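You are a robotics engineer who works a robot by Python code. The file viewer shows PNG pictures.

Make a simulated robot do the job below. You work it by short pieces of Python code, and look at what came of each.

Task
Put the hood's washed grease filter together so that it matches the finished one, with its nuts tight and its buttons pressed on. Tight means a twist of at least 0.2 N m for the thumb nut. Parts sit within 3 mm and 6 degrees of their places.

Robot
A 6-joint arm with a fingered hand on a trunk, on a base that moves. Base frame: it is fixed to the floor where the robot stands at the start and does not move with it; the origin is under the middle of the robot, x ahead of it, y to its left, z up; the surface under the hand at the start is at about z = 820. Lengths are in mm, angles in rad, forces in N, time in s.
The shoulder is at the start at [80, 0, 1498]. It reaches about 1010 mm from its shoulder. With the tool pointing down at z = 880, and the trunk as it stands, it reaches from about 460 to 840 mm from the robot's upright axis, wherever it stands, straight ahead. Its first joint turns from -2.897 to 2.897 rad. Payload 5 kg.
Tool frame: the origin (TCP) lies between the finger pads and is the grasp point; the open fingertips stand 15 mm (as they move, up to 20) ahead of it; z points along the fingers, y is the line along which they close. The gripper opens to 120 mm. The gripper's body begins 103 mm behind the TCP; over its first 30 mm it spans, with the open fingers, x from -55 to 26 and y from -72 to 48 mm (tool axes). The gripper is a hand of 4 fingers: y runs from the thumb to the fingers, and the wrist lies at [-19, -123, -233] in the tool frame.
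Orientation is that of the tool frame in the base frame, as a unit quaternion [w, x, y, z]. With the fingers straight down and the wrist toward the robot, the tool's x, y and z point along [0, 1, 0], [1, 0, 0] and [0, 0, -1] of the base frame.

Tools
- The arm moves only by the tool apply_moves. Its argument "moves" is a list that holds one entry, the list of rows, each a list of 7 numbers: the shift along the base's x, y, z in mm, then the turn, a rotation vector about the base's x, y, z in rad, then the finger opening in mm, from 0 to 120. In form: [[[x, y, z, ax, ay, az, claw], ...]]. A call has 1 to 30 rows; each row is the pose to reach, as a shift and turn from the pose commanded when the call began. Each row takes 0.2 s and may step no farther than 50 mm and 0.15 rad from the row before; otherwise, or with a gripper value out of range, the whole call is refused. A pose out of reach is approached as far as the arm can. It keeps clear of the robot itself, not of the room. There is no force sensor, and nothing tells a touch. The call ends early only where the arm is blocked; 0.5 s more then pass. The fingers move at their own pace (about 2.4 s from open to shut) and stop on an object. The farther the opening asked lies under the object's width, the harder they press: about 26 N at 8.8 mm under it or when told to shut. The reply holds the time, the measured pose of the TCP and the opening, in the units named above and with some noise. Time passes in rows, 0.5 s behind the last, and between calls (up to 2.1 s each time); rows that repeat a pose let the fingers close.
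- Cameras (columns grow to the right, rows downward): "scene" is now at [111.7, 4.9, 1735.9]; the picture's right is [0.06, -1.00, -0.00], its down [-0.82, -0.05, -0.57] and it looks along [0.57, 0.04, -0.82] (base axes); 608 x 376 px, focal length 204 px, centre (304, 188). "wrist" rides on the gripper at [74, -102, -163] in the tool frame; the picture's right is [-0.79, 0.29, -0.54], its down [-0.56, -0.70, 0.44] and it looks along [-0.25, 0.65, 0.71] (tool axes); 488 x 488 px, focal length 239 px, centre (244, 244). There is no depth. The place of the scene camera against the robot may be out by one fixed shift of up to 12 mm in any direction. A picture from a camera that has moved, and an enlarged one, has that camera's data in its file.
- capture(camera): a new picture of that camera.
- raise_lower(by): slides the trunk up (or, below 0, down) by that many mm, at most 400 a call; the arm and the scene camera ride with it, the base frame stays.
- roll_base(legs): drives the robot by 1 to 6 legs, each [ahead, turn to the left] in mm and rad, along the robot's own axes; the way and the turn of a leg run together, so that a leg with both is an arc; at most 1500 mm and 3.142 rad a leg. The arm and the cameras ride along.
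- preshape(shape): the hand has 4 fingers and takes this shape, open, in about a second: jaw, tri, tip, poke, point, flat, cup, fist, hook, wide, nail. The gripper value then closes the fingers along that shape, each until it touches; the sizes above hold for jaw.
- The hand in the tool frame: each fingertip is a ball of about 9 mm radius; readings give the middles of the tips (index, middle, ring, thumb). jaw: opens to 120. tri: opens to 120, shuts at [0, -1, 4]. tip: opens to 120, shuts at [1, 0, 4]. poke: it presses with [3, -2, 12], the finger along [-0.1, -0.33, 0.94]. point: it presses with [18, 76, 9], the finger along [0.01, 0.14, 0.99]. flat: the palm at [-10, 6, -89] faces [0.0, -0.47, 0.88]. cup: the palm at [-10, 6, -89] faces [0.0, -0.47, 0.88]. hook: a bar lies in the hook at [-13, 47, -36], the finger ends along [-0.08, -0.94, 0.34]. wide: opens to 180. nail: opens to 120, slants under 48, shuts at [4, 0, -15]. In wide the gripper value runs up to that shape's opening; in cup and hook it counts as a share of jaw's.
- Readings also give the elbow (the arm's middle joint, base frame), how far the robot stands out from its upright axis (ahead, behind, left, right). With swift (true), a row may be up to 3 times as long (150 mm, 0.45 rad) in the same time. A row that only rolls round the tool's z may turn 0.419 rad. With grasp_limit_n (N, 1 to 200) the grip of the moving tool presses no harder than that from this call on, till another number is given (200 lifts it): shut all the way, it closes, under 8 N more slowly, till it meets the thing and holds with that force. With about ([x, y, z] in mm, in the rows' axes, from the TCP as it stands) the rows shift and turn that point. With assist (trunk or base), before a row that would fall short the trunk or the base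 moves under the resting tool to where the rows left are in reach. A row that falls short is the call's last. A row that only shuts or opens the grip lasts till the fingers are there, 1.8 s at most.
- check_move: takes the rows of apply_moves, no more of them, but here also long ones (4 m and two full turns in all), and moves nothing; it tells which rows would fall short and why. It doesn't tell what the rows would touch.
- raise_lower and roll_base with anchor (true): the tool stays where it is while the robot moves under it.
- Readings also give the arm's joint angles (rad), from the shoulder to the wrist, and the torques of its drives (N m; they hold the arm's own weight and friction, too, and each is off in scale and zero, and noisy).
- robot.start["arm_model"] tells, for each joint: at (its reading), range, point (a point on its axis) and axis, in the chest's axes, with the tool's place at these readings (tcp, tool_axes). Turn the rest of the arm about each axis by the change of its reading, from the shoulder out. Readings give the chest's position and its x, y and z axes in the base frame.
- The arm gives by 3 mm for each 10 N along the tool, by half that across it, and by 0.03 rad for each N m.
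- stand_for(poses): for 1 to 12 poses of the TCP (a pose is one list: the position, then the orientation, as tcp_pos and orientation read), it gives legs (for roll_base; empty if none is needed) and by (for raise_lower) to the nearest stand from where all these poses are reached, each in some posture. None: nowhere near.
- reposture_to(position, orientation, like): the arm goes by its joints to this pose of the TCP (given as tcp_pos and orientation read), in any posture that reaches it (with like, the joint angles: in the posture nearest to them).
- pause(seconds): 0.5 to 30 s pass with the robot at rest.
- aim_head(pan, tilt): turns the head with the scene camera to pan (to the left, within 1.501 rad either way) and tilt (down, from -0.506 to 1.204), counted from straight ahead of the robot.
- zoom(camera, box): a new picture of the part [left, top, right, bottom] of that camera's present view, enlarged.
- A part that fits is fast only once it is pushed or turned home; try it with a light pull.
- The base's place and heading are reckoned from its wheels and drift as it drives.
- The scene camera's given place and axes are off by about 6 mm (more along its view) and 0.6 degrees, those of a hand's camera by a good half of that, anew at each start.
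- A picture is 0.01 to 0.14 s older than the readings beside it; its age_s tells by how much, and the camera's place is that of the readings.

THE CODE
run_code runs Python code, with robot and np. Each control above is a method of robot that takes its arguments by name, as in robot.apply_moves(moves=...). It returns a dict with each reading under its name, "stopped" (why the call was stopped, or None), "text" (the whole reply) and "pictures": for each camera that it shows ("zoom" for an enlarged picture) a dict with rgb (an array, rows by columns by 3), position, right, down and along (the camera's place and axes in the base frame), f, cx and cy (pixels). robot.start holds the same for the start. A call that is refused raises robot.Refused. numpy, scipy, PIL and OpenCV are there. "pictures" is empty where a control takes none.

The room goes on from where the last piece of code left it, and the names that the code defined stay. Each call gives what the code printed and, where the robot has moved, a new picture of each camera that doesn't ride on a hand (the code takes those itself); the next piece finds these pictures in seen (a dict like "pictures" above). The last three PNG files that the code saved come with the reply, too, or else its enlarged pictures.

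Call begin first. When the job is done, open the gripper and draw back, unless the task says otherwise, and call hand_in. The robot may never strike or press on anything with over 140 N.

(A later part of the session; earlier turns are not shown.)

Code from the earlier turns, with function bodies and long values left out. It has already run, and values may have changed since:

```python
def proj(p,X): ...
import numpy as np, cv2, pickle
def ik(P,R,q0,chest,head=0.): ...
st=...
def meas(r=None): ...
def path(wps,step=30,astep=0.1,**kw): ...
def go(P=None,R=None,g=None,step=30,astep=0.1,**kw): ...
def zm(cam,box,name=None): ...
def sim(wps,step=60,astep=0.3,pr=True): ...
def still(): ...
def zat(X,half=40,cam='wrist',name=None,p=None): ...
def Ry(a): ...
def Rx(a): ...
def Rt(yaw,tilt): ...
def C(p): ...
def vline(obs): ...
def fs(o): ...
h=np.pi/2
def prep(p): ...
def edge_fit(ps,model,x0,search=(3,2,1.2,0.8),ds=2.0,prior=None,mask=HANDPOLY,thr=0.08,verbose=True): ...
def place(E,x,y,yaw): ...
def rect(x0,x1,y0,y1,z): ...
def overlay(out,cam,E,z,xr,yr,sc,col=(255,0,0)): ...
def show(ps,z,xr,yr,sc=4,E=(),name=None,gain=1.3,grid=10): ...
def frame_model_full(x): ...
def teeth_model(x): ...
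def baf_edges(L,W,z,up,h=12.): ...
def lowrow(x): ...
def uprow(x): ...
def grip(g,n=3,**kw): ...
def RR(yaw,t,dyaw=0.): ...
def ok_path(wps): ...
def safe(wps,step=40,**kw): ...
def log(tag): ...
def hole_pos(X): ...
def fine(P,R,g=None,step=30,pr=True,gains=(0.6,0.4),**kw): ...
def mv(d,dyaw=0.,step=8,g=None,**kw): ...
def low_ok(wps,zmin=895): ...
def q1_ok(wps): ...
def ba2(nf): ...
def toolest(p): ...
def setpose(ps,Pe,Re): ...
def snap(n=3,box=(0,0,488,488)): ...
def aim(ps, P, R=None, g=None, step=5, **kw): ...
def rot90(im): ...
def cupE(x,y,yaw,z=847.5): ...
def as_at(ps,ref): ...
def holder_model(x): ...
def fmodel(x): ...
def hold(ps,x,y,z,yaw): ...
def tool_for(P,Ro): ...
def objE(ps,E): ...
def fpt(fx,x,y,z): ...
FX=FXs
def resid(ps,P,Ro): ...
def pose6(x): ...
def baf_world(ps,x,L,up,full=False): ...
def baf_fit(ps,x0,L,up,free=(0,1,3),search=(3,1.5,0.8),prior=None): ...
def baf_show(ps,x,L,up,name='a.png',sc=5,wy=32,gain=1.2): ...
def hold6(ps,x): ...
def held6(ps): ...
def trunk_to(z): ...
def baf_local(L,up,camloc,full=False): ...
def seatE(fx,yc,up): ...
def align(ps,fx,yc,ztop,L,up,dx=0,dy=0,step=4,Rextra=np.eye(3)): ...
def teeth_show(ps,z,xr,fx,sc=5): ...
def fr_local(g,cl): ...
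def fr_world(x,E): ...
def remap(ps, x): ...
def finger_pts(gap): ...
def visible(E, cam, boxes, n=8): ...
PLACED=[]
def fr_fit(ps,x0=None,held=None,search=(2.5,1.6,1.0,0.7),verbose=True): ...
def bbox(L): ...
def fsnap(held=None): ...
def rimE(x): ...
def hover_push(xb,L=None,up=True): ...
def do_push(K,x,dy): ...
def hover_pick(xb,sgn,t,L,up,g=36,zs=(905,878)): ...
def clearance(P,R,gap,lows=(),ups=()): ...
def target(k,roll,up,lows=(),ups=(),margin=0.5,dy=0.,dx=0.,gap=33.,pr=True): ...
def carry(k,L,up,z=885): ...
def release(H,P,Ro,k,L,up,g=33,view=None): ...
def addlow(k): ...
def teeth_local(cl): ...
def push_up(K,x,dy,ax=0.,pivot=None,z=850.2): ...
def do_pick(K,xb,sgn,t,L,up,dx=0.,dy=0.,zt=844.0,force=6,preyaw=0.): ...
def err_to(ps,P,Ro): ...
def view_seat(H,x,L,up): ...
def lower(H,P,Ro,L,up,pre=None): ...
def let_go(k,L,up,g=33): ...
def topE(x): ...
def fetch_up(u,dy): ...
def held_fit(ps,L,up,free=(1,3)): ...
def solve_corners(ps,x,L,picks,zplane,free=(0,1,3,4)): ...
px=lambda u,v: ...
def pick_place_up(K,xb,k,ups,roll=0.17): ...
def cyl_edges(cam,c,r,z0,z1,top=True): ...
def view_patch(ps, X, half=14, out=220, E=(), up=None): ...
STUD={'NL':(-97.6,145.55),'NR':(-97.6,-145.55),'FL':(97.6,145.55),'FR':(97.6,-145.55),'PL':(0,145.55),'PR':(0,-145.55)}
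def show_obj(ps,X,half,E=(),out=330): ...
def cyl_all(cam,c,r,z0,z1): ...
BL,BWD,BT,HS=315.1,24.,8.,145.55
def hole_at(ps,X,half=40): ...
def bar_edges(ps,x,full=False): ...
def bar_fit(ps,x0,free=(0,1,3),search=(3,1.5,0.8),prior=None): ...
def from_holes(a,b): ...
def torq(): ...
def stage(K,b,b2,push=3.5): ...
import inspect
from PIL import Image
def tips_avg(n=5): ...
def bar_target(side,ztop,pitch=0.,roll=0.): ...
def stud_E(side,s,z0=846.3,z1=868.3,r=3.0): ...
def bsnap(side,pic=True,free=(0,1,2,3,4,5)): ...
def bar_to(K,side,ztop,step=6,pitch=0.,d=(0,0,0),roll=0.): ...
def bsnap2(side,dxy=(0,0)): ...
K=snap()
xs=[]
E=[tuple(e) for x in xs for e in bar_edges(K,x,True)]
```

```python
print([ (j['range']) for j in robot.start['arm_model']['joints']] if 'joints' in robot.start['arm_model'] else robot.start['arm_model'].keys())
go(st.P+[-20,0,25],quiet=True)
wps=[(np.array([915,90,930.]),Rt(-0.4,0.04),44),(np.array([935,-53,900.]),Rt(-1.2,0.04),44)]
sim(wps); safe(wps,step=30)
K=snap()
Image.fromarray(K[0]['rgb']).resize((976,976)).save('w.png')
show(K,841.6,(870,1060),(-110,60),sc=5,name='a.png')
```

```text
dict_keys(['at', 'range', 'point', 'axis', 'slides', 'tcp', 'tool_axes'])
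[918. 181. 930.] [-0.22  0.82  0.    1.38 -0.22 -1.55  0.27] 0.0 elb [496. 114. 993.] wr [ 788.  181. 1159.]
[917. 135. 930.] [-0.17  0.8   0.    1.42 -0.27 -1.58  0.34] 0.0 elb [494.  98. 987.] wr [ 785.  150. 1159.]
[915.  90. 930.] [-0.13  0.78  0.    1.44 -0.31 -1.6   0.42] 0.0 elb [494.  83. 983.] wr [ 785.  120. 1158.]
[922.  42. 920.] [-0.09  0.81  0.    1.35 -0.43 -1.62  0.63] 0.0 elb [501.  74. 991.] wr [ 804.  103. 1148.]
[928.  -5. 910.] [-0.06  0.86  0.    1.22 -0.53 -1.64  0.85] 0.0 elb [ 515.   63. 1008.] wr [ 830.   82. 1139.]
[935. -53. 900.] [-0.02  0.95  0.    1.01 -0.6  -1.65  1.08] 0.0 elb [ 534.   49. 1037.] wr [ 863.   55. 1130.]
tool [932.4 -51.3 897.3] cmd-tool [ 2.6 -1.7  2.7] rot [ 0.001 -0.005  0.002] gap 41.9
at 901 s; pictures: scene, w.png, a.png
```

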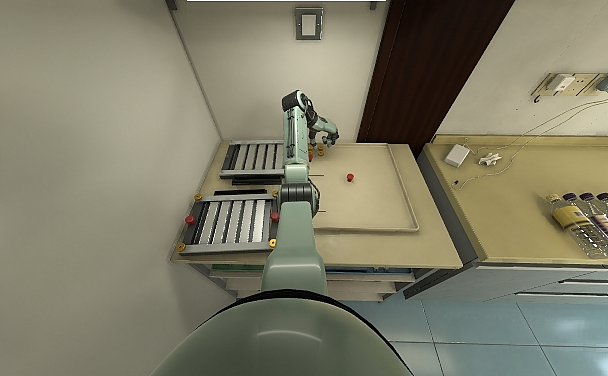

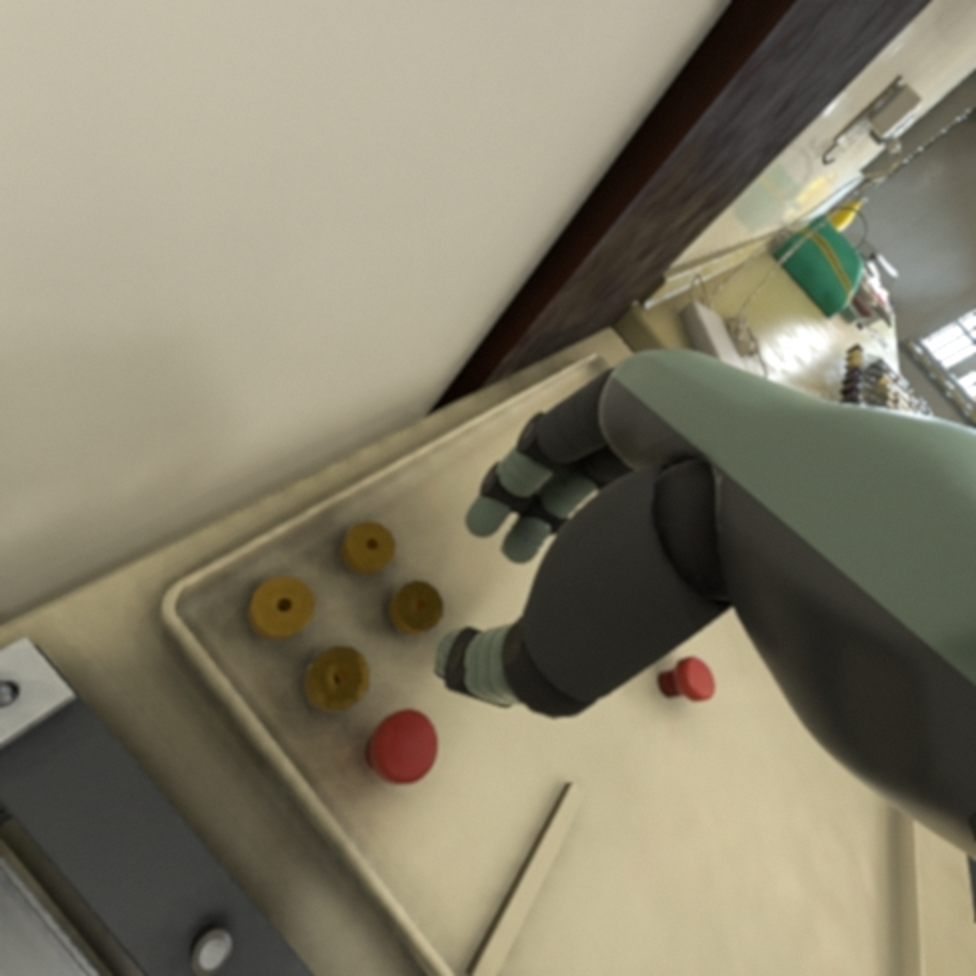

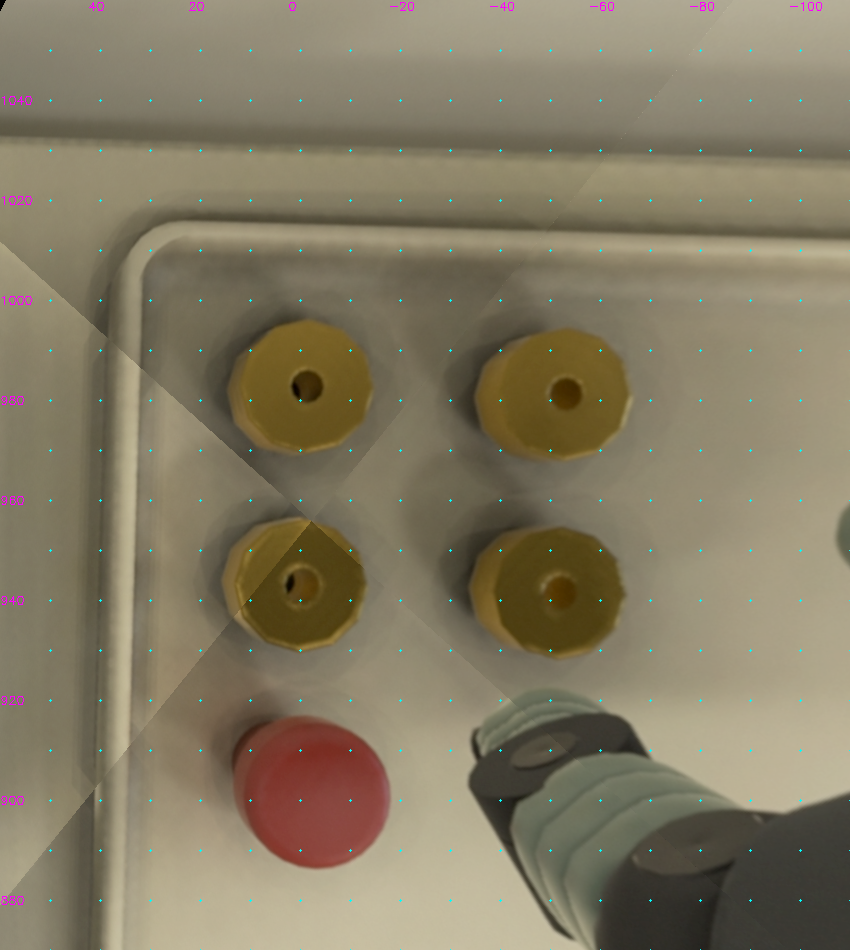

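```python
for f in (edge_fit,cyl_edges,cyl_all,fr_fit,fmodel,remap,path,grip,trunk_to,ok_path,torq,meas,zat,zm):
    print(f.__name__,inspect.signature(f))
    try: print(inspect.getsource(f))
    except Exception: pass
print(np.array(robot.start['arm_model']['range']))
print(np.array(bar_edges(K,xs[0],True)).shape)
Image.fromarray(np.hstack([view_patch(K,np.array([941.5,-52,836.]),half=20,out=480),view_patch(K,np.array([981.2,-53.3,836.]),half=20,out=480)])).save('a.png')
```

```text
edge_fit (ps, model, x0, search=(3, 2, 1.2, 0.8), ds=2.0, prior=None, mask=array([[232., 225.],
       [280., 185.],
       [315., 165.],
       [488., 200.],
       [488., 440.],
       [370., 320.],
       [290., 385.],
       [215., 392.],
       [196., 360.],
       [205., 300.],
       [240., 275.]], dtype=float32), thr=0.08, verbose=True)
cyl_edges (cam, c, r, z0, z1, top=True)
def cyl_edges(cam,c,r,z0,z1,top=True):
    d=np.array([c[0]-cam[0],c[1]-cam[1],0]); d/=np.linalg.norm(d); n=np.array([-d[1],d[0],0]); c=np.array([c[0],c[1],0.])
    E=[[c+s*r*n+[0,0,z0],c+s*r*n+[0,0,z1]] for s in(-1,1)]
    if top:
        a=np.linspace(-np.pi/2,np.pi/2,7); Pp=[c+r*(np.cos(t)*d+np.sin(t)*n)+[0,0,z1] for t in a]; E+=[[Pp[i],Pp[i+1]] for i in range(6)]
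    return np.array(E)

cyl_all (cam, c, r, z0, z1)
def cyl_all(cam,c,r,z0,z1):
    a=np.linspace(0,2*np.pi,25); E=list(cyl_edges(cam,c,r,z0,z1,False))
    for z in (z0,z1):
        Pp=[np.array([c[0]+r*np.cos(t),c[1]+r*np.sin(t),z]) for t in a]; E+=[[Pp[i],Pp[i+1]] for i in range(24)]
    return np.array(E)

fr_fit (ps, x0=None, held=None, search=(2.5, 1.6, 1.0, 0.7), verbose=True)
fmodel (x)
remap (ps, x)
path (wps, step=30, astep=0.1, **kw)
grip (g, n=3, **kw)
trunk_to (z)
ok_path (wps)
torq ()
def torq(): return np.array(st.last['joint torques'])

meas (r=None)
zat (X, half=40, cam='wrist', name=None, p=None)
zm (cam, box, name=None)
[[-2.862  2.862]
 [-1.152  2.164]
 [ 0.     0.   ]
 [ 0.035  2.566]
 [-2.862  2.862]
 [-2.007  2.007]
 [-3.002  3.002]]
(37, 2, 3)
at 901 s; pictures: a.png
```

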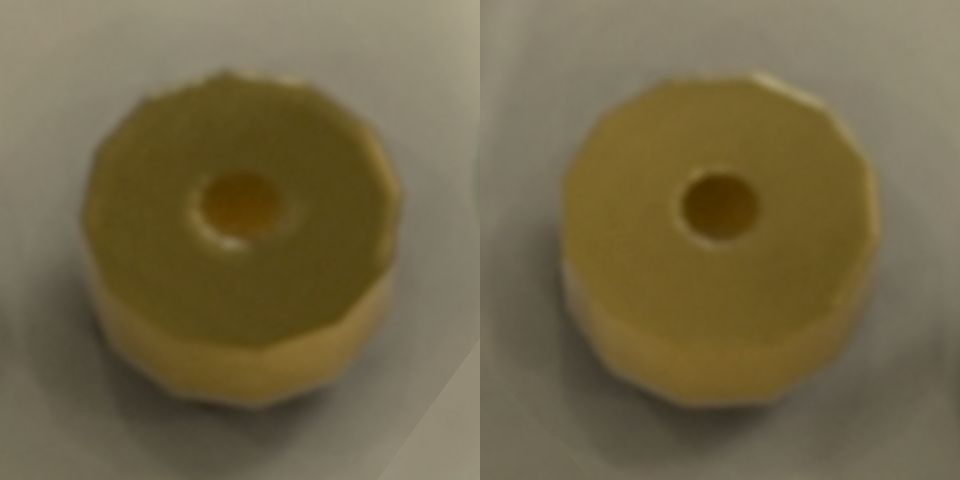

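```python
from scipy.optimize import least_squares
from scipy.spatial import ConvexHull
NR_=13.3; NH=10.0
def nut_pts(x):
    a=x[3]+np.arange(12)*np.pi/6; Rr=Rx(x[4])@Ry(x[5])
    L=np.vstack([np.c_[(NR_-0.0)*np.cos(a),(NR_-0.0)*np.sin(a),np.full(12,-0.4)],np.c_[NR_*np.cos(a),NR_*np.sin(a),np.full(12,-NH+0.4)]])
    return np.array(x[:3])+L@Rr.T
def nut_zoom(ps,X,half=41):
    q=C(ps[0]); uv=proj(q,np.array(X,float)-[0,0,4]); u,v=np.clip(uv,half,488-half)
    z=robot.zoom(camera='wrist',box=[int(u-half),int(v-half),int(u+half),int(v+half)])['pictures']['zoom']; z=dict(z)
    for k in ('position','right','down','along'): z[k]=ps[0][k]
    for k in ps[0]:
        if k not in z: z[k]=ps[0][k]
    return z
def gold_contour(z,q,X):
    im=cv2.GaussianBlur(z['rgb'],(0,0),1.2).astype(float); s=(im[...,0]-im[...,2])/(im[...,0]+im[...,2]+8)
    m=((s>0.31)&(im[...,0]>im[...,1]*1.02)).astype(np.uint8); m=cv2.morphologyEx(m,cv2.MORPH_CLOSE,np.ones((9,9),np.uint8)); m=cv2.morphologyEx(m,cv2.MORPH_OPEN,np.ones((5,5),np.uint8))
    c0=proj(q,np.array(X,float)-[0,0,4]); cs,_=cv2.findContours(m,cv2.RETR_EXTERNAL,cv2.CHAIN_APPROX_NONE)
    c=max(cs,key=lambda c:cv2.pointPolygonTest(c,(float(c0[0]),float(c0[1])),True))
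    return c[:,0,:].astype(float)+0.5
def hull_sd(uv,pts):
    H=ConvexHull(uv); return (pts@H.equations[:,:2].T+H.equations[:,2]).max(1)
def nut_fit(ps,x0,free=(0,1,3),name=None,z=None,pr=True):
    x0=np.array(x0,float); z=z or nut_zoom(ps,x0[:3]); q=C(z); c=gold_contour(z,q,x0[:3])[::2]; free=list(free); best=None
    def res(y,fr,xb):
        x=xb.copy(); x[fr]=y; return hull_sd(proj(q,nut_pts(x)),c)+0.5
    xb=x0.copy(); r=least_squares(res,xb[[0,1]],args=([0,1],xb),loss='cauchy',f_scale=6); xb[[0,1]]=r.x
    for a0 in ((0,0.13,0.26,0.39) if 3 in free else (x0[3],)):
        xb[3]=a0; r=least_squares(res,xb[free],args=(free,xb),loss='cauchy',f_scale=0.8,x_scale=[1 if i<3 else 0.05 for i in free])
        if best is None or r.cost<best.cost: best=r
    x=xb.copy(); x[free]=best.x; x[3]%=np.pi/6; inl=np.abs(best.fun)<1.5
    if pr: print('nut',np.round(x[:3],2),np.round(x[3:],3),'inl',inl.sum(),'/',len(c))
    im=(255*(z['rgb']/255.)**(1/1.4)).astype(np.uint8).copy(); uv=proj(q,nut_pts(x))
    cv2.polylines(im,[((uv[:12]-.5)*16).astype(np.int32)],True,(255,0,0),1,cv2.LINE_AA,4)
    cv2.polylines(im,[((uv[ConvexHull(uv).vertices]-.5)*16).astype(np.int32)],True,(0,0,255),1,cv2.LINE_AA,4)
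    a=np.linspace(0,2*np.pi,24); hp=x[:3]+np.c_[3.2*np.cos(a),3.2*np.sin(a),0*a]@(Rx(x[4])@Ry(x[5])).T
    cv2.polylines(im,[((proj(q,hp)-.5)*16).astype(np.int32)],True,(255,0,0),1,cv2.LINE_AA,4)
    nut_fit.im=im; nut_fit.z=z
    if name: Image.fromarray(im).save(name)
    return x
grip(32)
Rn=Rt(-1.3,0.03)
aim(K,np.array([941.5,-52,862.]),Rn,step=12)
K=snap(); print({k:v for k,v in K[0].items() if k not in('rgb',)}.keys())
n=nut_fit(K,[941.5,-52,841.6,0,0,0]); i1=nut_fit.im
n_=nut_fit(K,n,free=(0,1,2,3),z=nut_fit.z); Image.fromarray(np.hstack([i1,nut_fit.im])).save('a.png')
Image.fromarray(K[0]['rgb']).resize((976,976)).save('w.png')
```

```text
gap 32.3 tips [11.1, 24.7, 4.6] [0.6, -26.3, 2.5] tcp [932.2, -51.3, 896.9]
tool [944.7 -53.  861.9] cmd-tool [-0.6 -0.6  2.8] rot [-0.005 -0.004  0.002] gap 32.4
dict_keys(['position', 'right', 'down', 'along', 'f', 'cx', 'cy', 'age_s', 'tool', 'cmd', 'tips'])
nut [943.23 -51.87 841.6 ] [0.48 0.   0.  ] inl 149 / 255
nut [943.42 -50.99 842.95] [0.486 0.    0.   ] inl 157 / 255
at 904 s; pictures: scene, a.png, w.png
```

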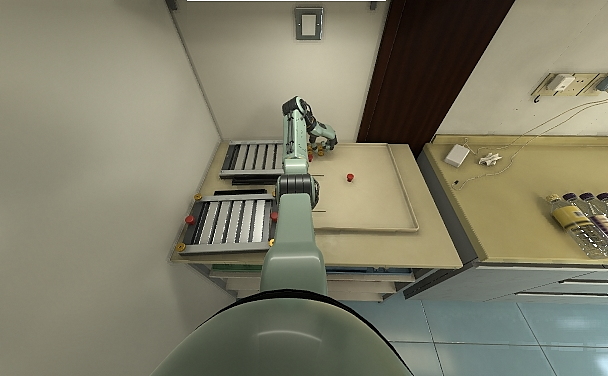

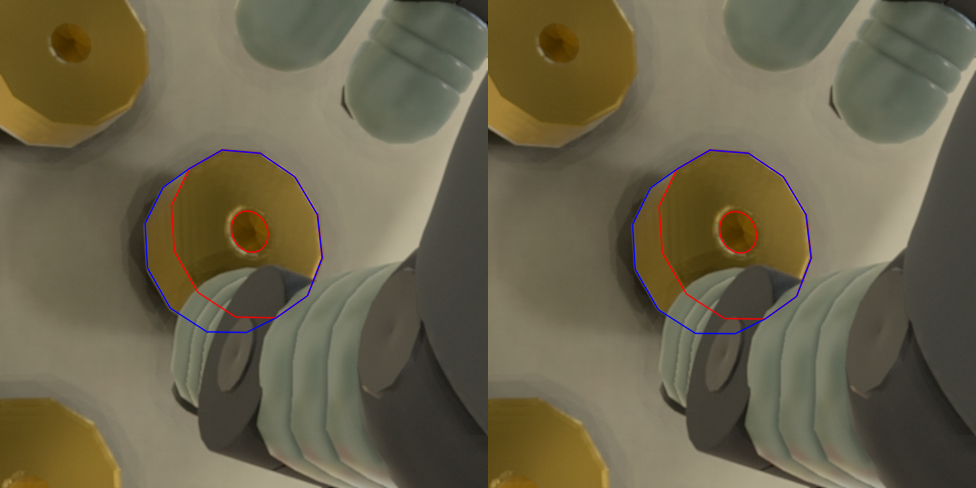

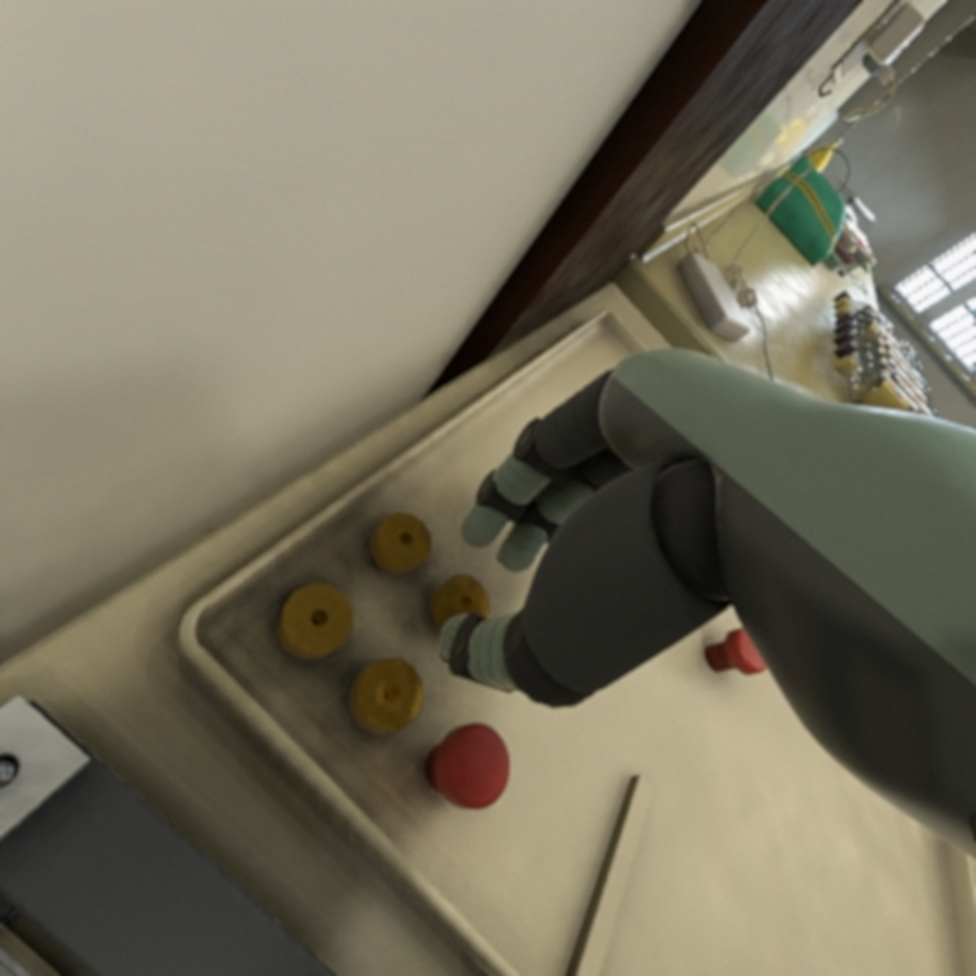

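```python
grip(29)
def over(K,n,R,dz,oy=0.7,step=4,ox=0.):
    aim(K,n[:3]+[0,0,dz]-R@np.array([ox,oy,0]),R,step=step)
over(K,n,Rn,9)
K=snap(); n=nut_fit(K,n)
over(K,n,Rn,0.8,step=3)
K=snap(); n=nut_fit(K,n,name='a.png')
Pe,Re=K[0]['tool']; print('nut in tool',Re.T@(n[:3]-Pe), K[0]['tips'])
Image.fromarray(K[0]['rgb']).resize((976,976)).save('w.png')
```

```text
gap 27.9 tips [10.8, 22.4, 4.8] [0.2, -25.2, 3.4] tcp [945.1, -53.0, 861.2]
tool [942.4 -51.2 851.8] cmd-tool [ 0.  -0.6  1.5] rot [-0.001 -0.004  0.004] gap 27.8
nut [941.98 -52.77 841.6 ] [0.469 0.    0.   ] inl 136 / 266
tool [942.3 -52.7 842.2] cmd-tool [-0.5  0.   1.8] rot [-0.006 -0.003  0.004] gap 27.8
nut [942.13 -52.19 841.6 ] [0.473 0.    0.   ] inl 144 / 328
nut in tool [-0.061 -0.589  0.56 ] [[10.8, 22.4, 4.8], [-11.2, 23.3, 3.5], [-32.6, -7.7, -64.5], [0.2, -25.2, 3.4]]
at 909 s; pictures: scene, a.png, w.png
```

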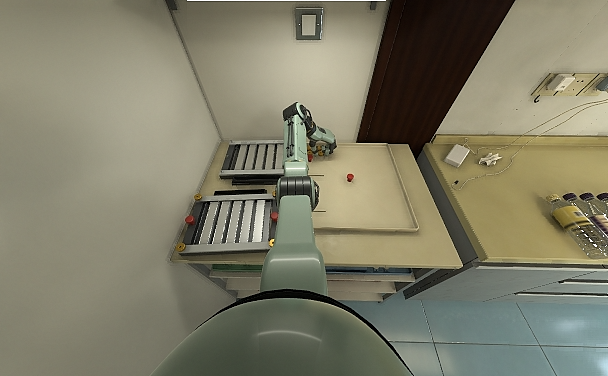

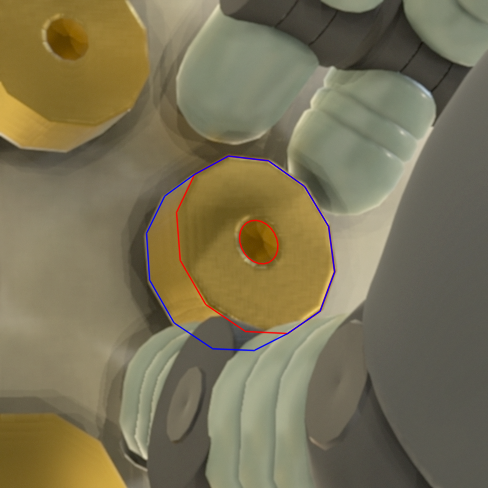

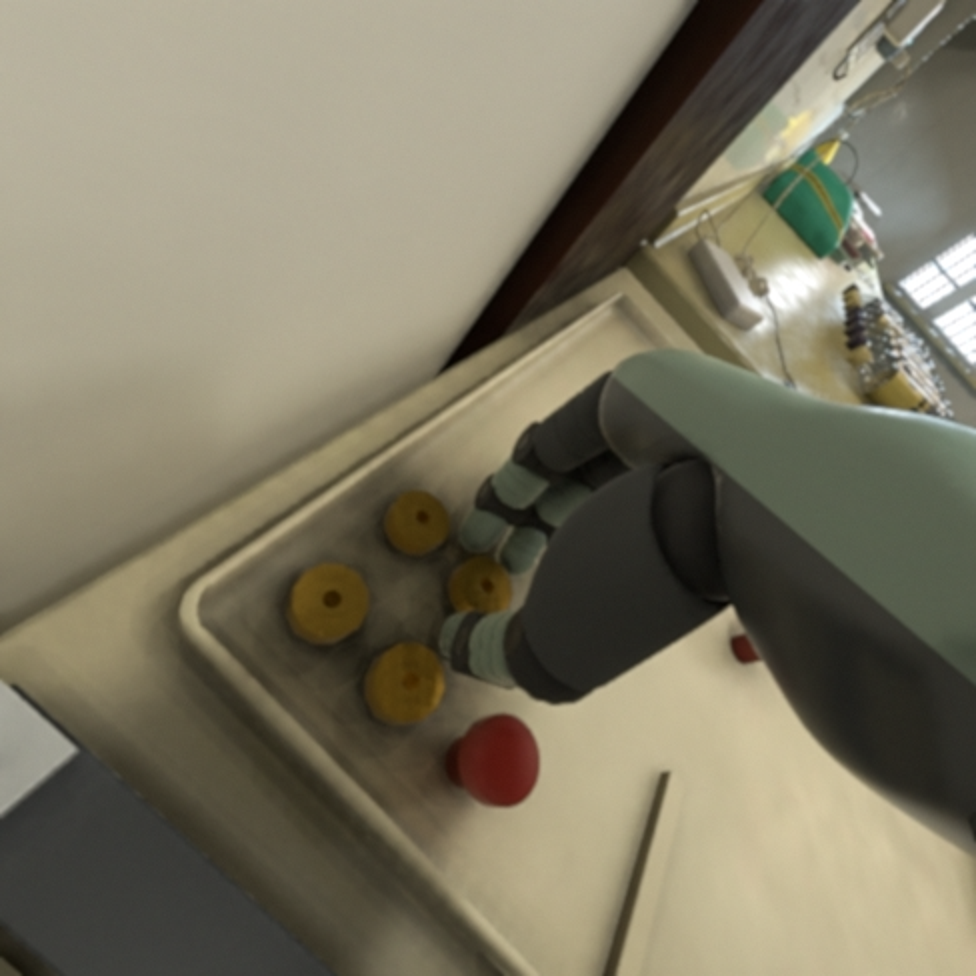

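```python
grip(0,grasp_limit_n=8)
K=snap(); n=nut_fit(K,n); i1=nut_fit.im; Pe,Re=K[0]['tool']; nt=Re.T@(n[:3]-Pe); print('nut in tool',nt, K[0]['tips']); Rnt=Re.T.copy()
go(st.P+[0,0,40],step=8,quiet=True)
K=snap(); Pe,Re=K[0]['tool']; n0=np.array([*(Pe+Re@nt),n[3],0,0])
n=nut_fit(K,n0); n_=nut_fit(K,n,free=(0,1,2,3,4,5),z=nut_fit.z); print('nut in tool',Re.T@(n[:3]-Pe),Re.T@(n_[:3]-Pe))
Image.fromarray(np.hstack([i1,nut_fit.im])).save('a.png')
```

```text
gap 18.7 tips [11.0, 17.3, 5.1] [0.5, -19.5, 3.8] tcp [942.0, -52.2, 842.2]
tool [942.2 -52.7 841.9] cmd-tool [-0.4 -0.   2. ] rot [-0.006 -0.004  0.004] gap 18.9
nut [942.51 -54.08 841.6 ] [0.519 0.    0.   ] inl 98 / 331
nut in tool [-0.075  1.393  0.351] [[11.0, 17.3, 5.1], [-11.1, 17.7, 2.9], [-33.0, -5.8, -78.1], [0.5, -19.5, 3.8]]
tool [940.7 -53.  882.3] cmd-tool [1.1 0.3 1.6] rot [-0.005 -0.004  0.005] gap 18.9
nut [940.86 -54.26 881.98] [0.015 0.    0.   ] inl 137 / 261
nut [940.95 -54.37 881.83] [ 0.003 -0.002  0.019] inl 135 / 261
nut in tool [-0.236  1.245  0.345] [-0.174  1.377  0.494]
at 913 s; pictures: scene, a.png
```

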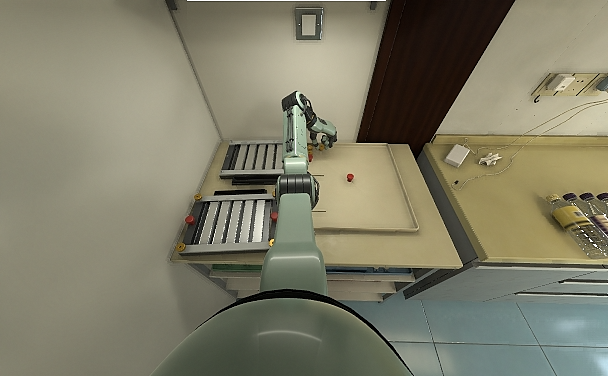

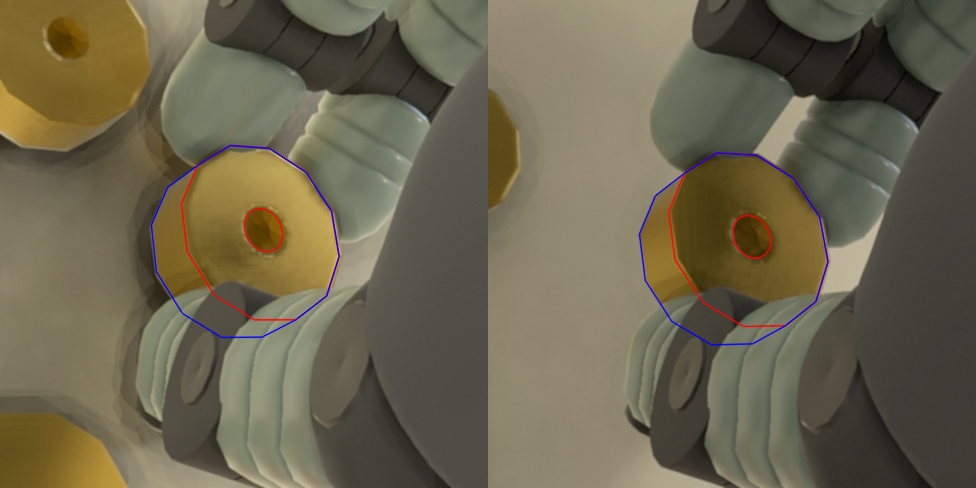

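```python
NT=np.array([-0.2,1.3,0.4]); print(st.last['chest position'], st.last['joint angles'])
r_=ik(np.array([814,80,875.]),Rt(0,0.03),np.array(st.last['joint angles']),np.array(st.last['chest position'])); print(len(r_),r_[0],r_[1],r_[2])
SPH=[((74,-102,-163),28),((-19,-123,-233),55),((-19,-90,-180),50),((-55,48,-103),3),((26,48,-103),3),((-55,-72,-110),3),((26,-72,-110),3),((11,42,-45),13),((-11,42,-45),13),((-36,42,-60),14),((11,27,4),12),((-11,27,4),12),((0,-29,3),14),((0,-55,-50),20)]
def wall_clear(P,R):
    m=1e9
    for c,r in SPH:
        X=P+R@np.array(c,float); xb=1069+(X[1]-81)*9/291
        m=min(m,xb-X[0]-r,457-X[1]-r)
    return m
def yaw_range(P,hz,tilt=0.03,base=(0,0)):
    ch=np.array(st.last['chest position'],float); ch[2]=hz; ch[:2]+=base; out=[]
    for yw in np.arange(-2.4,3.01,0.1):
        R_=Rt(yw,tilt); q0=np.array([-0.1,0.8,0,1.3,0.3*yw,-1.5,-0.9*yw]); q,e,pts=ik(P,R_,q0,ch)
        lim=np.array(robot.start['arm_model']['range']); mg=min((q-lim[:,0])[[0,1,3,4,5,6]].min(),(lim[:,1]-q)[[0,1,3,4,5,6]].min())
        out.append((yw,np.max(e)<0.5 and mg>0.03 and q[3]>0.25 and q[1]>-0.1 ,wall_clear(P,R_)))
    ok=[round(y,1) for y,f,w in out if f and w>8]
    runs=[]; 
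    for y in ok:
        if runs and abs(y-runs[-1][1]-0.1)<0.01: runs[-1][1]=y
        else: runs.append([y,y])
    return [(float(a),float(b)) for a,b in runs]
for k in STUD:
    P=fpt(FX,*STUD[k][:2],877)
    print(k,np.round(P),{hz:yaw_range(P,hz) for hz in (1120,1200,1280,1360)})
Image.fromarray(nut_fit.im).save('a.png')
```

```text
[102.4, 40.6, 1244.2] [-0.024, 1.004, 0.0, 0.85, -0.62, -1.628, 1.227]
3 [-0.039  0.489  0.     1.823 -0.025 -1.637  0.029] 1.291117649181092e-12 [[ 182.3     40.8   1349.3  ]
 [ 182.296   40.786 1244.3  ]
 [ 239.651   43.008 1136.453]
 [ 407.579   49.618  903.159]
 [ 513.908   53.846  948.049]
 [ 684.187   60.573 1104.216]
 [ 727.942   60.565 1049.601]]
NL [812. 371. 877.] {1120: [(0.3, 2.1)], 1200: [(0.3, 2.1)], 1280: [(0.3, 2.0)], 1360: [(0.3, 1.8)]}
NR [814.  80. 877.] {1120: [(-0.5, 0.8)], 1200: [(-1.0, 1.3)], 1280: [(-1.4, 1.7)], 1360: [(-2.3, -2.2), (-1.9, 2.1)]}
FL [1007.  373.  877.] {1120: [], 1200: [], 1280: [], 1360: []}
FR [1009.   82.  877.] {1120: [(-1.0, -0.9)], 1200: [(-0.9, -0.9)], 1280: [], 1360: []}
PL [910. 372. 877.] {1120: [(0.3, 1.4)], 1200: [(0.3, 1.3)], 1280: [(0.3, 1.2)], 1360: [(0.3, 1.0)]}
PR [912.  81. 877.] {1120: [(-1.8, -1.8), (-1.4, 1.6)], 1200: [(-1.7, 1.5)], 1280: [(-1.6, 1.4)], 1360: [(-1.4, 1.2)]}
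at 913 s; pictures: a.png
```

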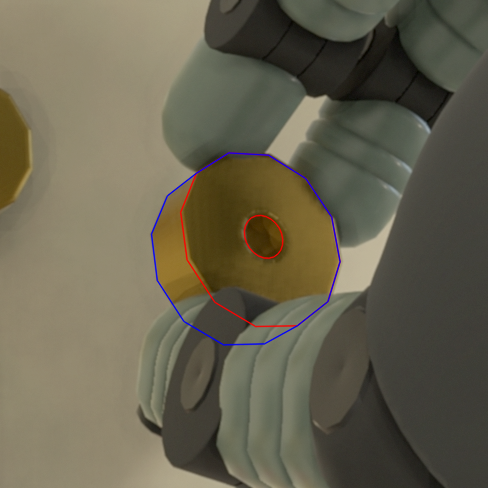

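```python
go(st.P+[0,0,35],step=20,quiet=True)
S=fpt(FX,-97.6,-145.55,868.3)
safe([(np.array([850,40,925.]),Rt(-0.4,0.03),None)],step=30)
trunk_to(1340)
safe([(np.array([S[0],S[1],915.]),Rt(0.6,0.03),None),(np.array([S[0],S[1],902.]),Rt(1.4,0.03),None)],step=30)
def circ(c,r,z,n=24):
    a=np.linspace(0,2*np.pi,n+1); p=np.c_[c[0]+r*np.cos(a),c[1]+r*np.sin(a),np.full(n+1,z)]; return [(p[i],p[i+1]) for i in range(n)]
def look_stud(K,S,n=None,half=24,zc=868,name='a.png'):
    E=circ(S,2.1,S[2])+circ(S,3.0,S[2]-11.4)
    if n is not None: E+=circ(n,3.2,n[2])
    c=np.array([S[0],S[1],zc])
    Image.fromarray(np.hstack([view_patch(K,c,half=half,out=600,E=E),view_patch(K,c,half=half,out=600)])).save(name)
NBOX=((-14,-14,-15),(14,14,0))
K=fsnap(); Pe,Re=K[0]['tool']
n=nut_fit(K,[*(Pe+Re@NT),0,0,0]); print('nut in tool',Re.T@(n[:3]-Pe))
look_stud(K,S,n,half=28,zc=878)
Image.fromarray(K[0]['rgb']).resize((976,976)).save('w.png')
```

```text
chest [102.4, 41.6, 1335.8] None
tool [813.   78.7 902.4] cmd-tool [ 1.   1.5 -0.4] rot [-0.003  0.005 -0.002] gap 18.7
fit n 200 med|r| 0.06
frame [911.189 227.712  -3.518   0.008   0.     -0.   ]
nut [813.44  78.11 905.49] [0.113 0.    0.   ] inl 87 / 258
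nut in tool [-0.915  0.827  0.42 ]
at 923 s; pictures: scene, a.png, w.png
```

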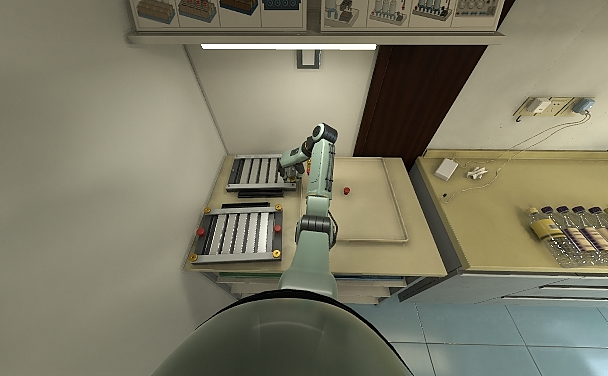

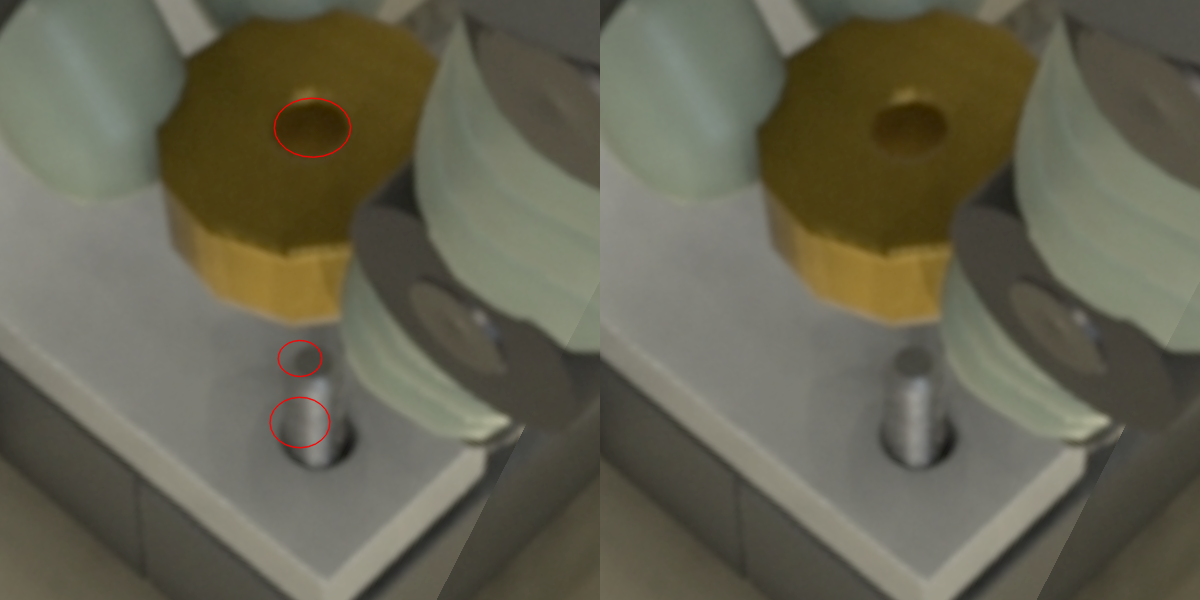

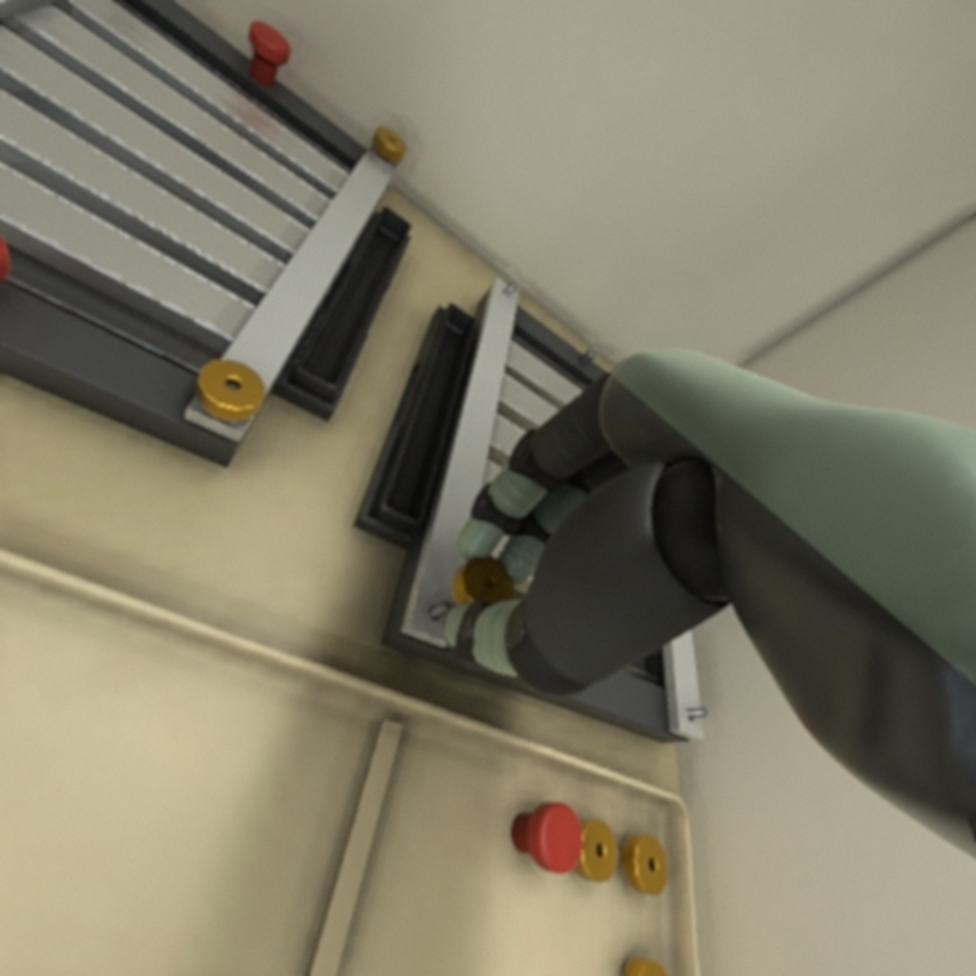

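```python
NT=np.array([-0.4,1.2,0.4])
def pose_nut(X,yaw,t=0.03):
    R_=Rt(yaw,t); return np.array(X,float)-R_@NT,R_
def turn_to(X,y0,y1,t=0.03,da=0.14,g=None,dz=0.,**kw):
    n_=max(1,int(np.ceil(abs(y1-y0)/da)))
    path([(*pose_nut(np.array(X)+[0,0,dz*k/n_],y0+(y1-y0)*k/n_,t),g) for k in range(1,n_+1)],step=50,astep=0.149,quiet=True,**kw)
def cross_patch(K,X,half=9,out=360):
    im=view_patch(K,np.array(X,float),half=half,out=out).astype(float); im=np.clip((im-im.mean())*1.6+128,0,255).astype(np.uint8).copy(); c=out//2
    for a,b_ in (((c,0),(c,25)),((c,out-25),(c,out)),((0,c),(25,c)),((out-25,c),(out,c))): cv2.line(im,a,b_,(255,0,0),1)
    cv2.circle(im,(c,c),1,(255,0,0),-1); return im
Sr=np.array([814.6,80.4,868.5]); DR=[]; y0=1.4
go(*pose_nut(Sr+[0,0,33],y0),quiet=True)
for yw in (1.4,0.7,0,-0.7,-1.4):
    if yw!=y0: turn_to(Sr+[0,0,33],y0,yw); y0=yw
    K=snap(); DR.append((yw,K,st.P.copy()))
Image.fromarray(np.vstack([np.hstack([cross_patch(K,Sr) for _,K,_ in DR[:3]]),np.hstack([cross_patch(K,Sr) for _,K,_ in DR[3:]]+[np.zeros((360,360,3),np.uint8)])])).save('a.png')
```

```text
tool [813.3  78.4 902.9] cmd-tool [ 0.7  0.9 -1. ] rot [-0.003  0.004 -0.003] gap 18.7
tool [812.5  80.  903.2] cmd-tool [ 0.9 -0.  -1.3] rot [-0.001  0.006 -0.003] gap 18.7
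tool [812.8  80.2 904. ] cmd-tool [ 0.6  0.6 -2.2] rot [ 0.002  0.009 -0.005] gap 18.7
tool [813.3  80.2 904. ] cmd-tool [ 0.6  1.3 -2.1] rot [ 0.003  0.003 -0.003] gap 18.7
tool [813.7  81.6 903.2] cmd-tool [ 1.   0.  -1.3] rot [ 0.01   0.001 -0.004] gap 18.7
at 932 s; pictures: scene, a.png
```

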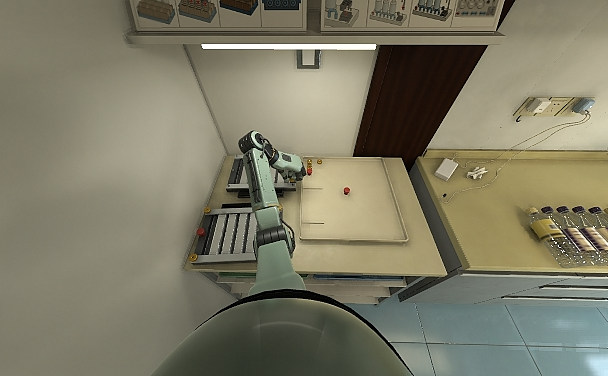

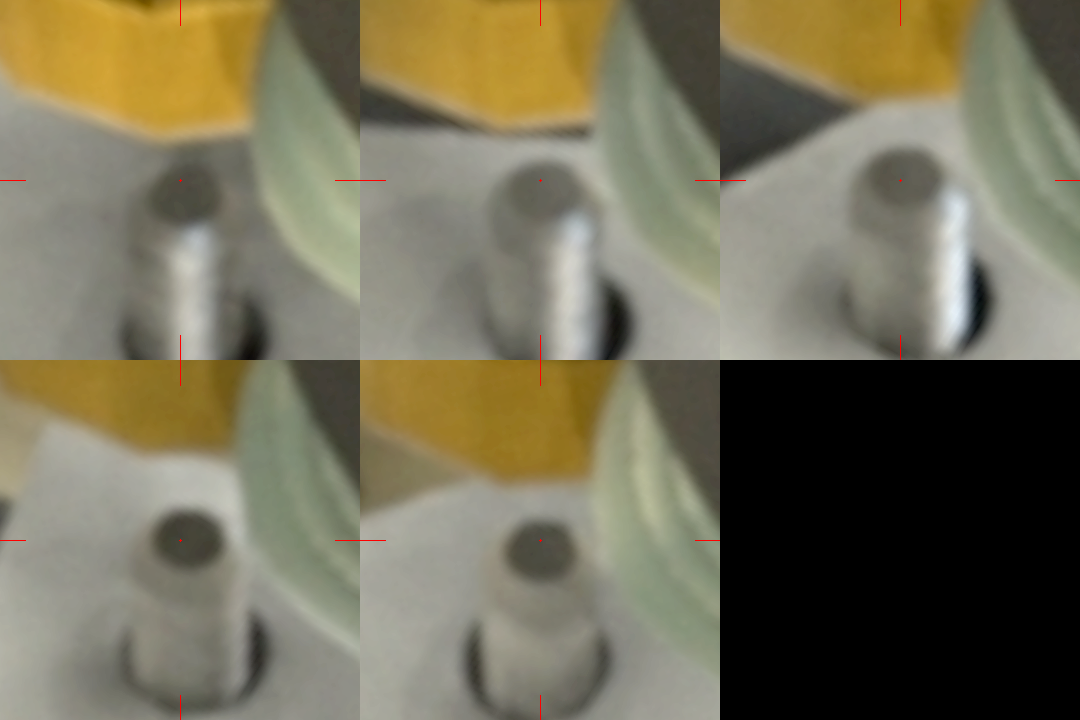

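```python
def patch_ray(K,X,du,dv,sc=20.):
    o=C(K[0])['position']; d=X-o; d/=np.linalg.norm(d); r=np.cross(d,[0,0,1.]); r/=np.linalg.norm(r); dn=np.cross(d,r)
    v=X+r*du/sc+dn*dv/sc-o; return o,v/np.linalg.norm(v)
def meet(rays):
    A=sum(np.eye(3)-np.outer(d,d) for o,d in rays); B=sum((np.eye(3)-np.outer(d,d))@o for o,d in rays); X=np.linalg.solve(A,B)
    return X,[round(float(np.linalg.norm(np.cross(X-o,d))),2) for o,d in rays]
SNR,e=meet([patch_ray(K,Sr,*uv) for (_,K,_),uv in zip(DR,[(5,13),(4,13),(5,-3),(8,0),(1,11)])]); print(SNR,e)
turn_to(Sr+[0,0,33],-1.4,1.5); y0=1.5
go(*pose_nut(SNR+[0.7,0.7,24],y0),step=4,quiet=True)
K=snap(); Pe,Re=K[0]['tool']; n=nut_fit(K,[*(Pe+Re@NT),0,0,0]); print('nut in tool',Re.T@(n[:3]-Pe),'nut-stud',n[:3]-SNR)
look_stud(K,SNR,n,half=24,zc=872)
```

```text
[814.554  80.095 867.776] [0.07, 0.2, 0.45, 0.31, 0.43]
tool [814.3  78.3 893.9] cmd-tool [ 0.4  1.3 -1.8] rot [-0.004  0.004 -0.001] gap 19.6
nut [815.21  79.   893.54] [0.211 0.    0.   ] inl 88 / 257
nut in tool [-0.822  0.764  0.412] nut-stud [ 0.652 -1.099 25.767]
at 938 s; pictures: scene, a.png
```

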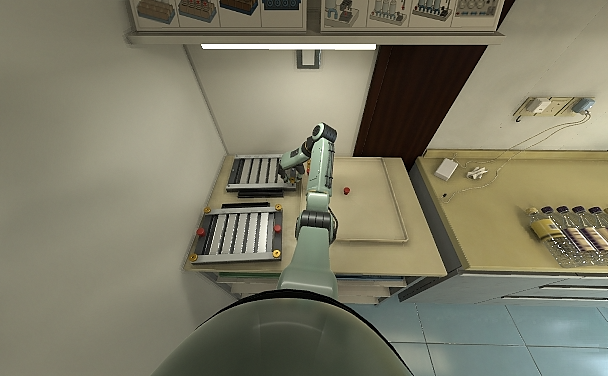

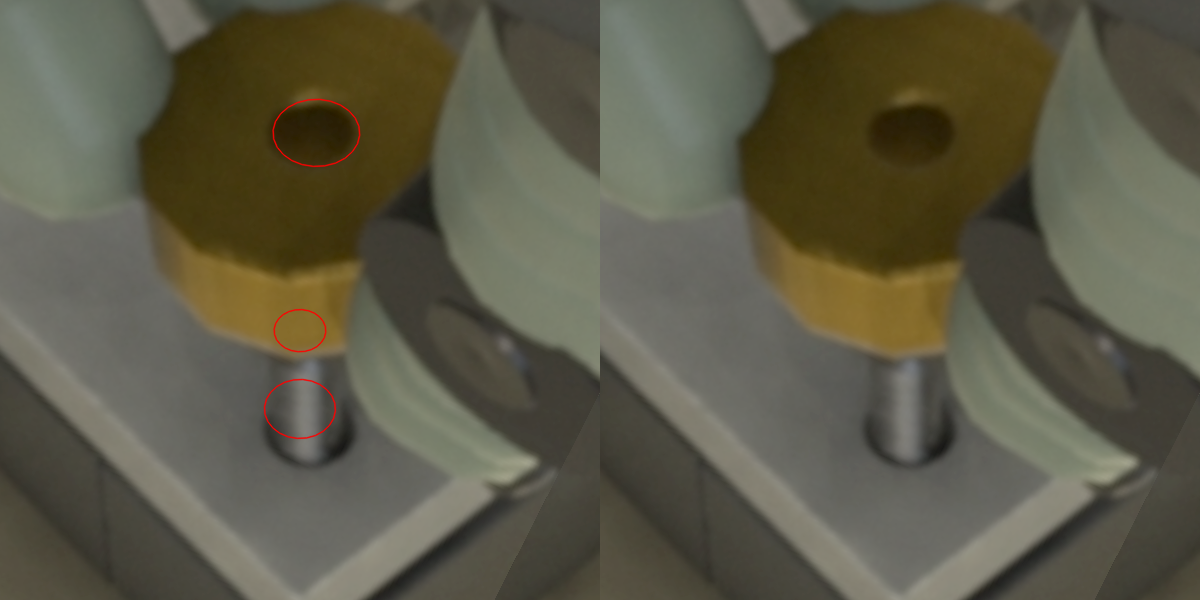

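```python
def probe(lab=''):
    K=snap(n=2); Pe,Re=K[0]['tool']; n=nut_fit(K,[*(Pe+Re@NT),0,0,0],pr=False)
    print(lab,'  nut top(tool)',np.round(Pe+Re@NT,1),'fit in tool',np.round(Re.T@(n[:3]-Pe),2),'yaw',round(n[3],3),'tq',np.round(torq(),1)); return K,n
go(st.P+[-0.2,0.5,-9],step=3,quiet=True); probe()
for i in range(4):
    go(st.P+[0,0,-2],step=1,quiet=True); K,n=probe(i)
    if (K[0]['cmd'][0]-K[0]['tool'][0])[2]<-3.3: break
look_stud(K,SNR,n,half=24,zc=870)
```

```text
tool [814.6  79.6 884.9] cmd-tool [ 0.   0.5 -1.8] rot [-0.003  0.004 -0.001] gap 19.6
   nut top(tool) [815.1  80.8 884.5] fit in tool [-0.82  0.78  0.41] yaw 0.208 tq [ 2.1 26.7  2.2 10.   1.6  0.6  0.3]
tool [812.8  79.  883.2] cmd-tool [ 1.7  1.1 -2.1] rot [-0.003  0.004 -0.   ] gap 19.6
0   nut top(tool) [813.3  80.2 882.9] fit in tool [-0.8   0.77  0.41] yaw 0.204 tq [ 1.5 27.1  1.7 10.   1.6  0.6  0.3]
tool [813.6  78.8 881.2] cmd-tool [ 0.9  1.4 -2. ] rot [-0.003  0.003 -0.001] gap 19.6
1   nut top(tool) [814.1  79.9 880.8] fit in tool [-0.79  0.89  0.41] yaw 0.207 tq [ 2.1 26.7  1.9 10.   1.5  0.8  0.2]
tool [813.5  79.7 879.2] cmd-tool [ 1.   0.4 -2.1] rot [-0.003  0.003 -0.   ] gap 18.1
2   nut top(tool) [814.   80.9 878.9] fit in tool [-0.22  0.59  0.39] yaw 0.213 tq [ 1.9 27.1  1.3  9.2  1.7  0.6  0.3]
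tool [813.9  80.4 877.1] cmd-tool [ 0.7 -0.3 -1.9] rot [-0.003  0.003 -0.001] gap 18.1
3   nut top(tool) [814.4  81.6 876.7] fit in tool [-0.22  0.09  0.39] yaw 0.213 tq [ 1.4 26.7  1.6 10.4  2.1  0.7  0.2]
at 945 s; pictures: scene, a.png
```

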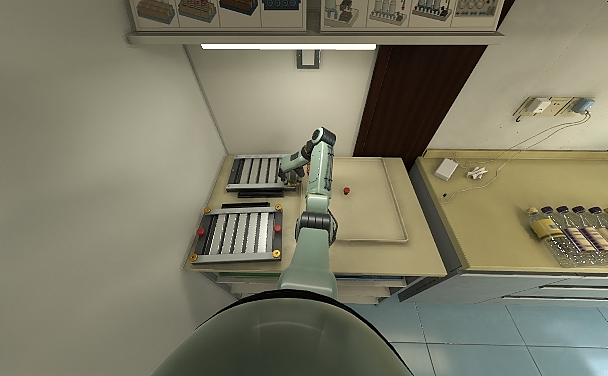

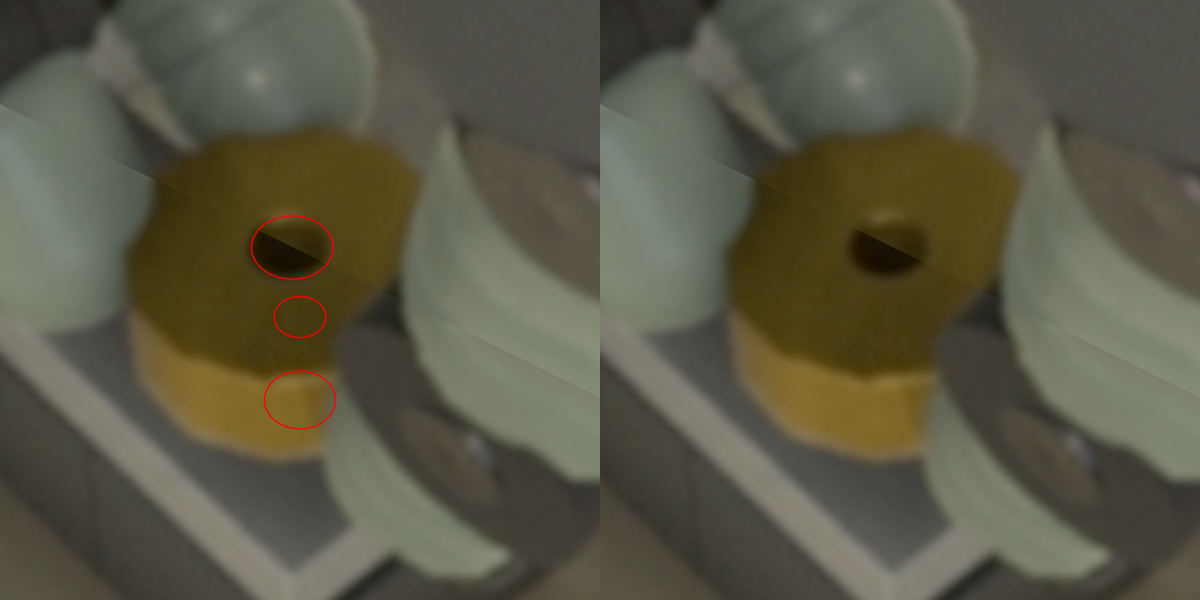

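```python
go(st.P+[0,-0.5,0],quiet=True)
for i in range(4):
    go(st.P+[0,0,-1.5],step=0.75,quiet=True); K,n=probe(i)
    if (K[0]['cmd'][0]-K[0]['tool'][0])[2]<-3.0: break
look_stud(K,SNR,n,half=24,zc=866)
```

```text
tool [813.3  79.6 875.9] cmd-tool [ 1.2  0.1 -2.3] rot [-0.004  0.003 -0.   ] gap 18.1
0   nut top(tool) [813.8  80.7 875.5] fit in tool [-0.19  0.04  0.39] yaw 0.191 tq [ 0.9 26.6  0.9  9.5  1.7  0.8  0.2]
tool [814.2  79.8 874.7] cmd-tool [ 0.3 -0.2 -2.5] rot [-0.004  0.004 -0.002] gap 20.0
1   nut top(tool) [814.7  81.  874.3] fit in tool [-0.81  0.58  0.41] yaw 0.195 tq [ 1.7 25.9  1.2  9.7  1.3  0.7  0.2]
tool [814.1  79.8 874.5] cmd-tool [ 0.5 -0.2 -3.8] rot [-0.004  0.004 -0.002] gap 20.0
2   nut top(tool) [814.6  81.  874.1] fit in tool [-0.91  0.66  0.41] yaw 0.189 tq [ 2.2 24.9  1.1  8.6  1.4  0.6  0.2]
at 948 s; pictures: scene, a.png
```

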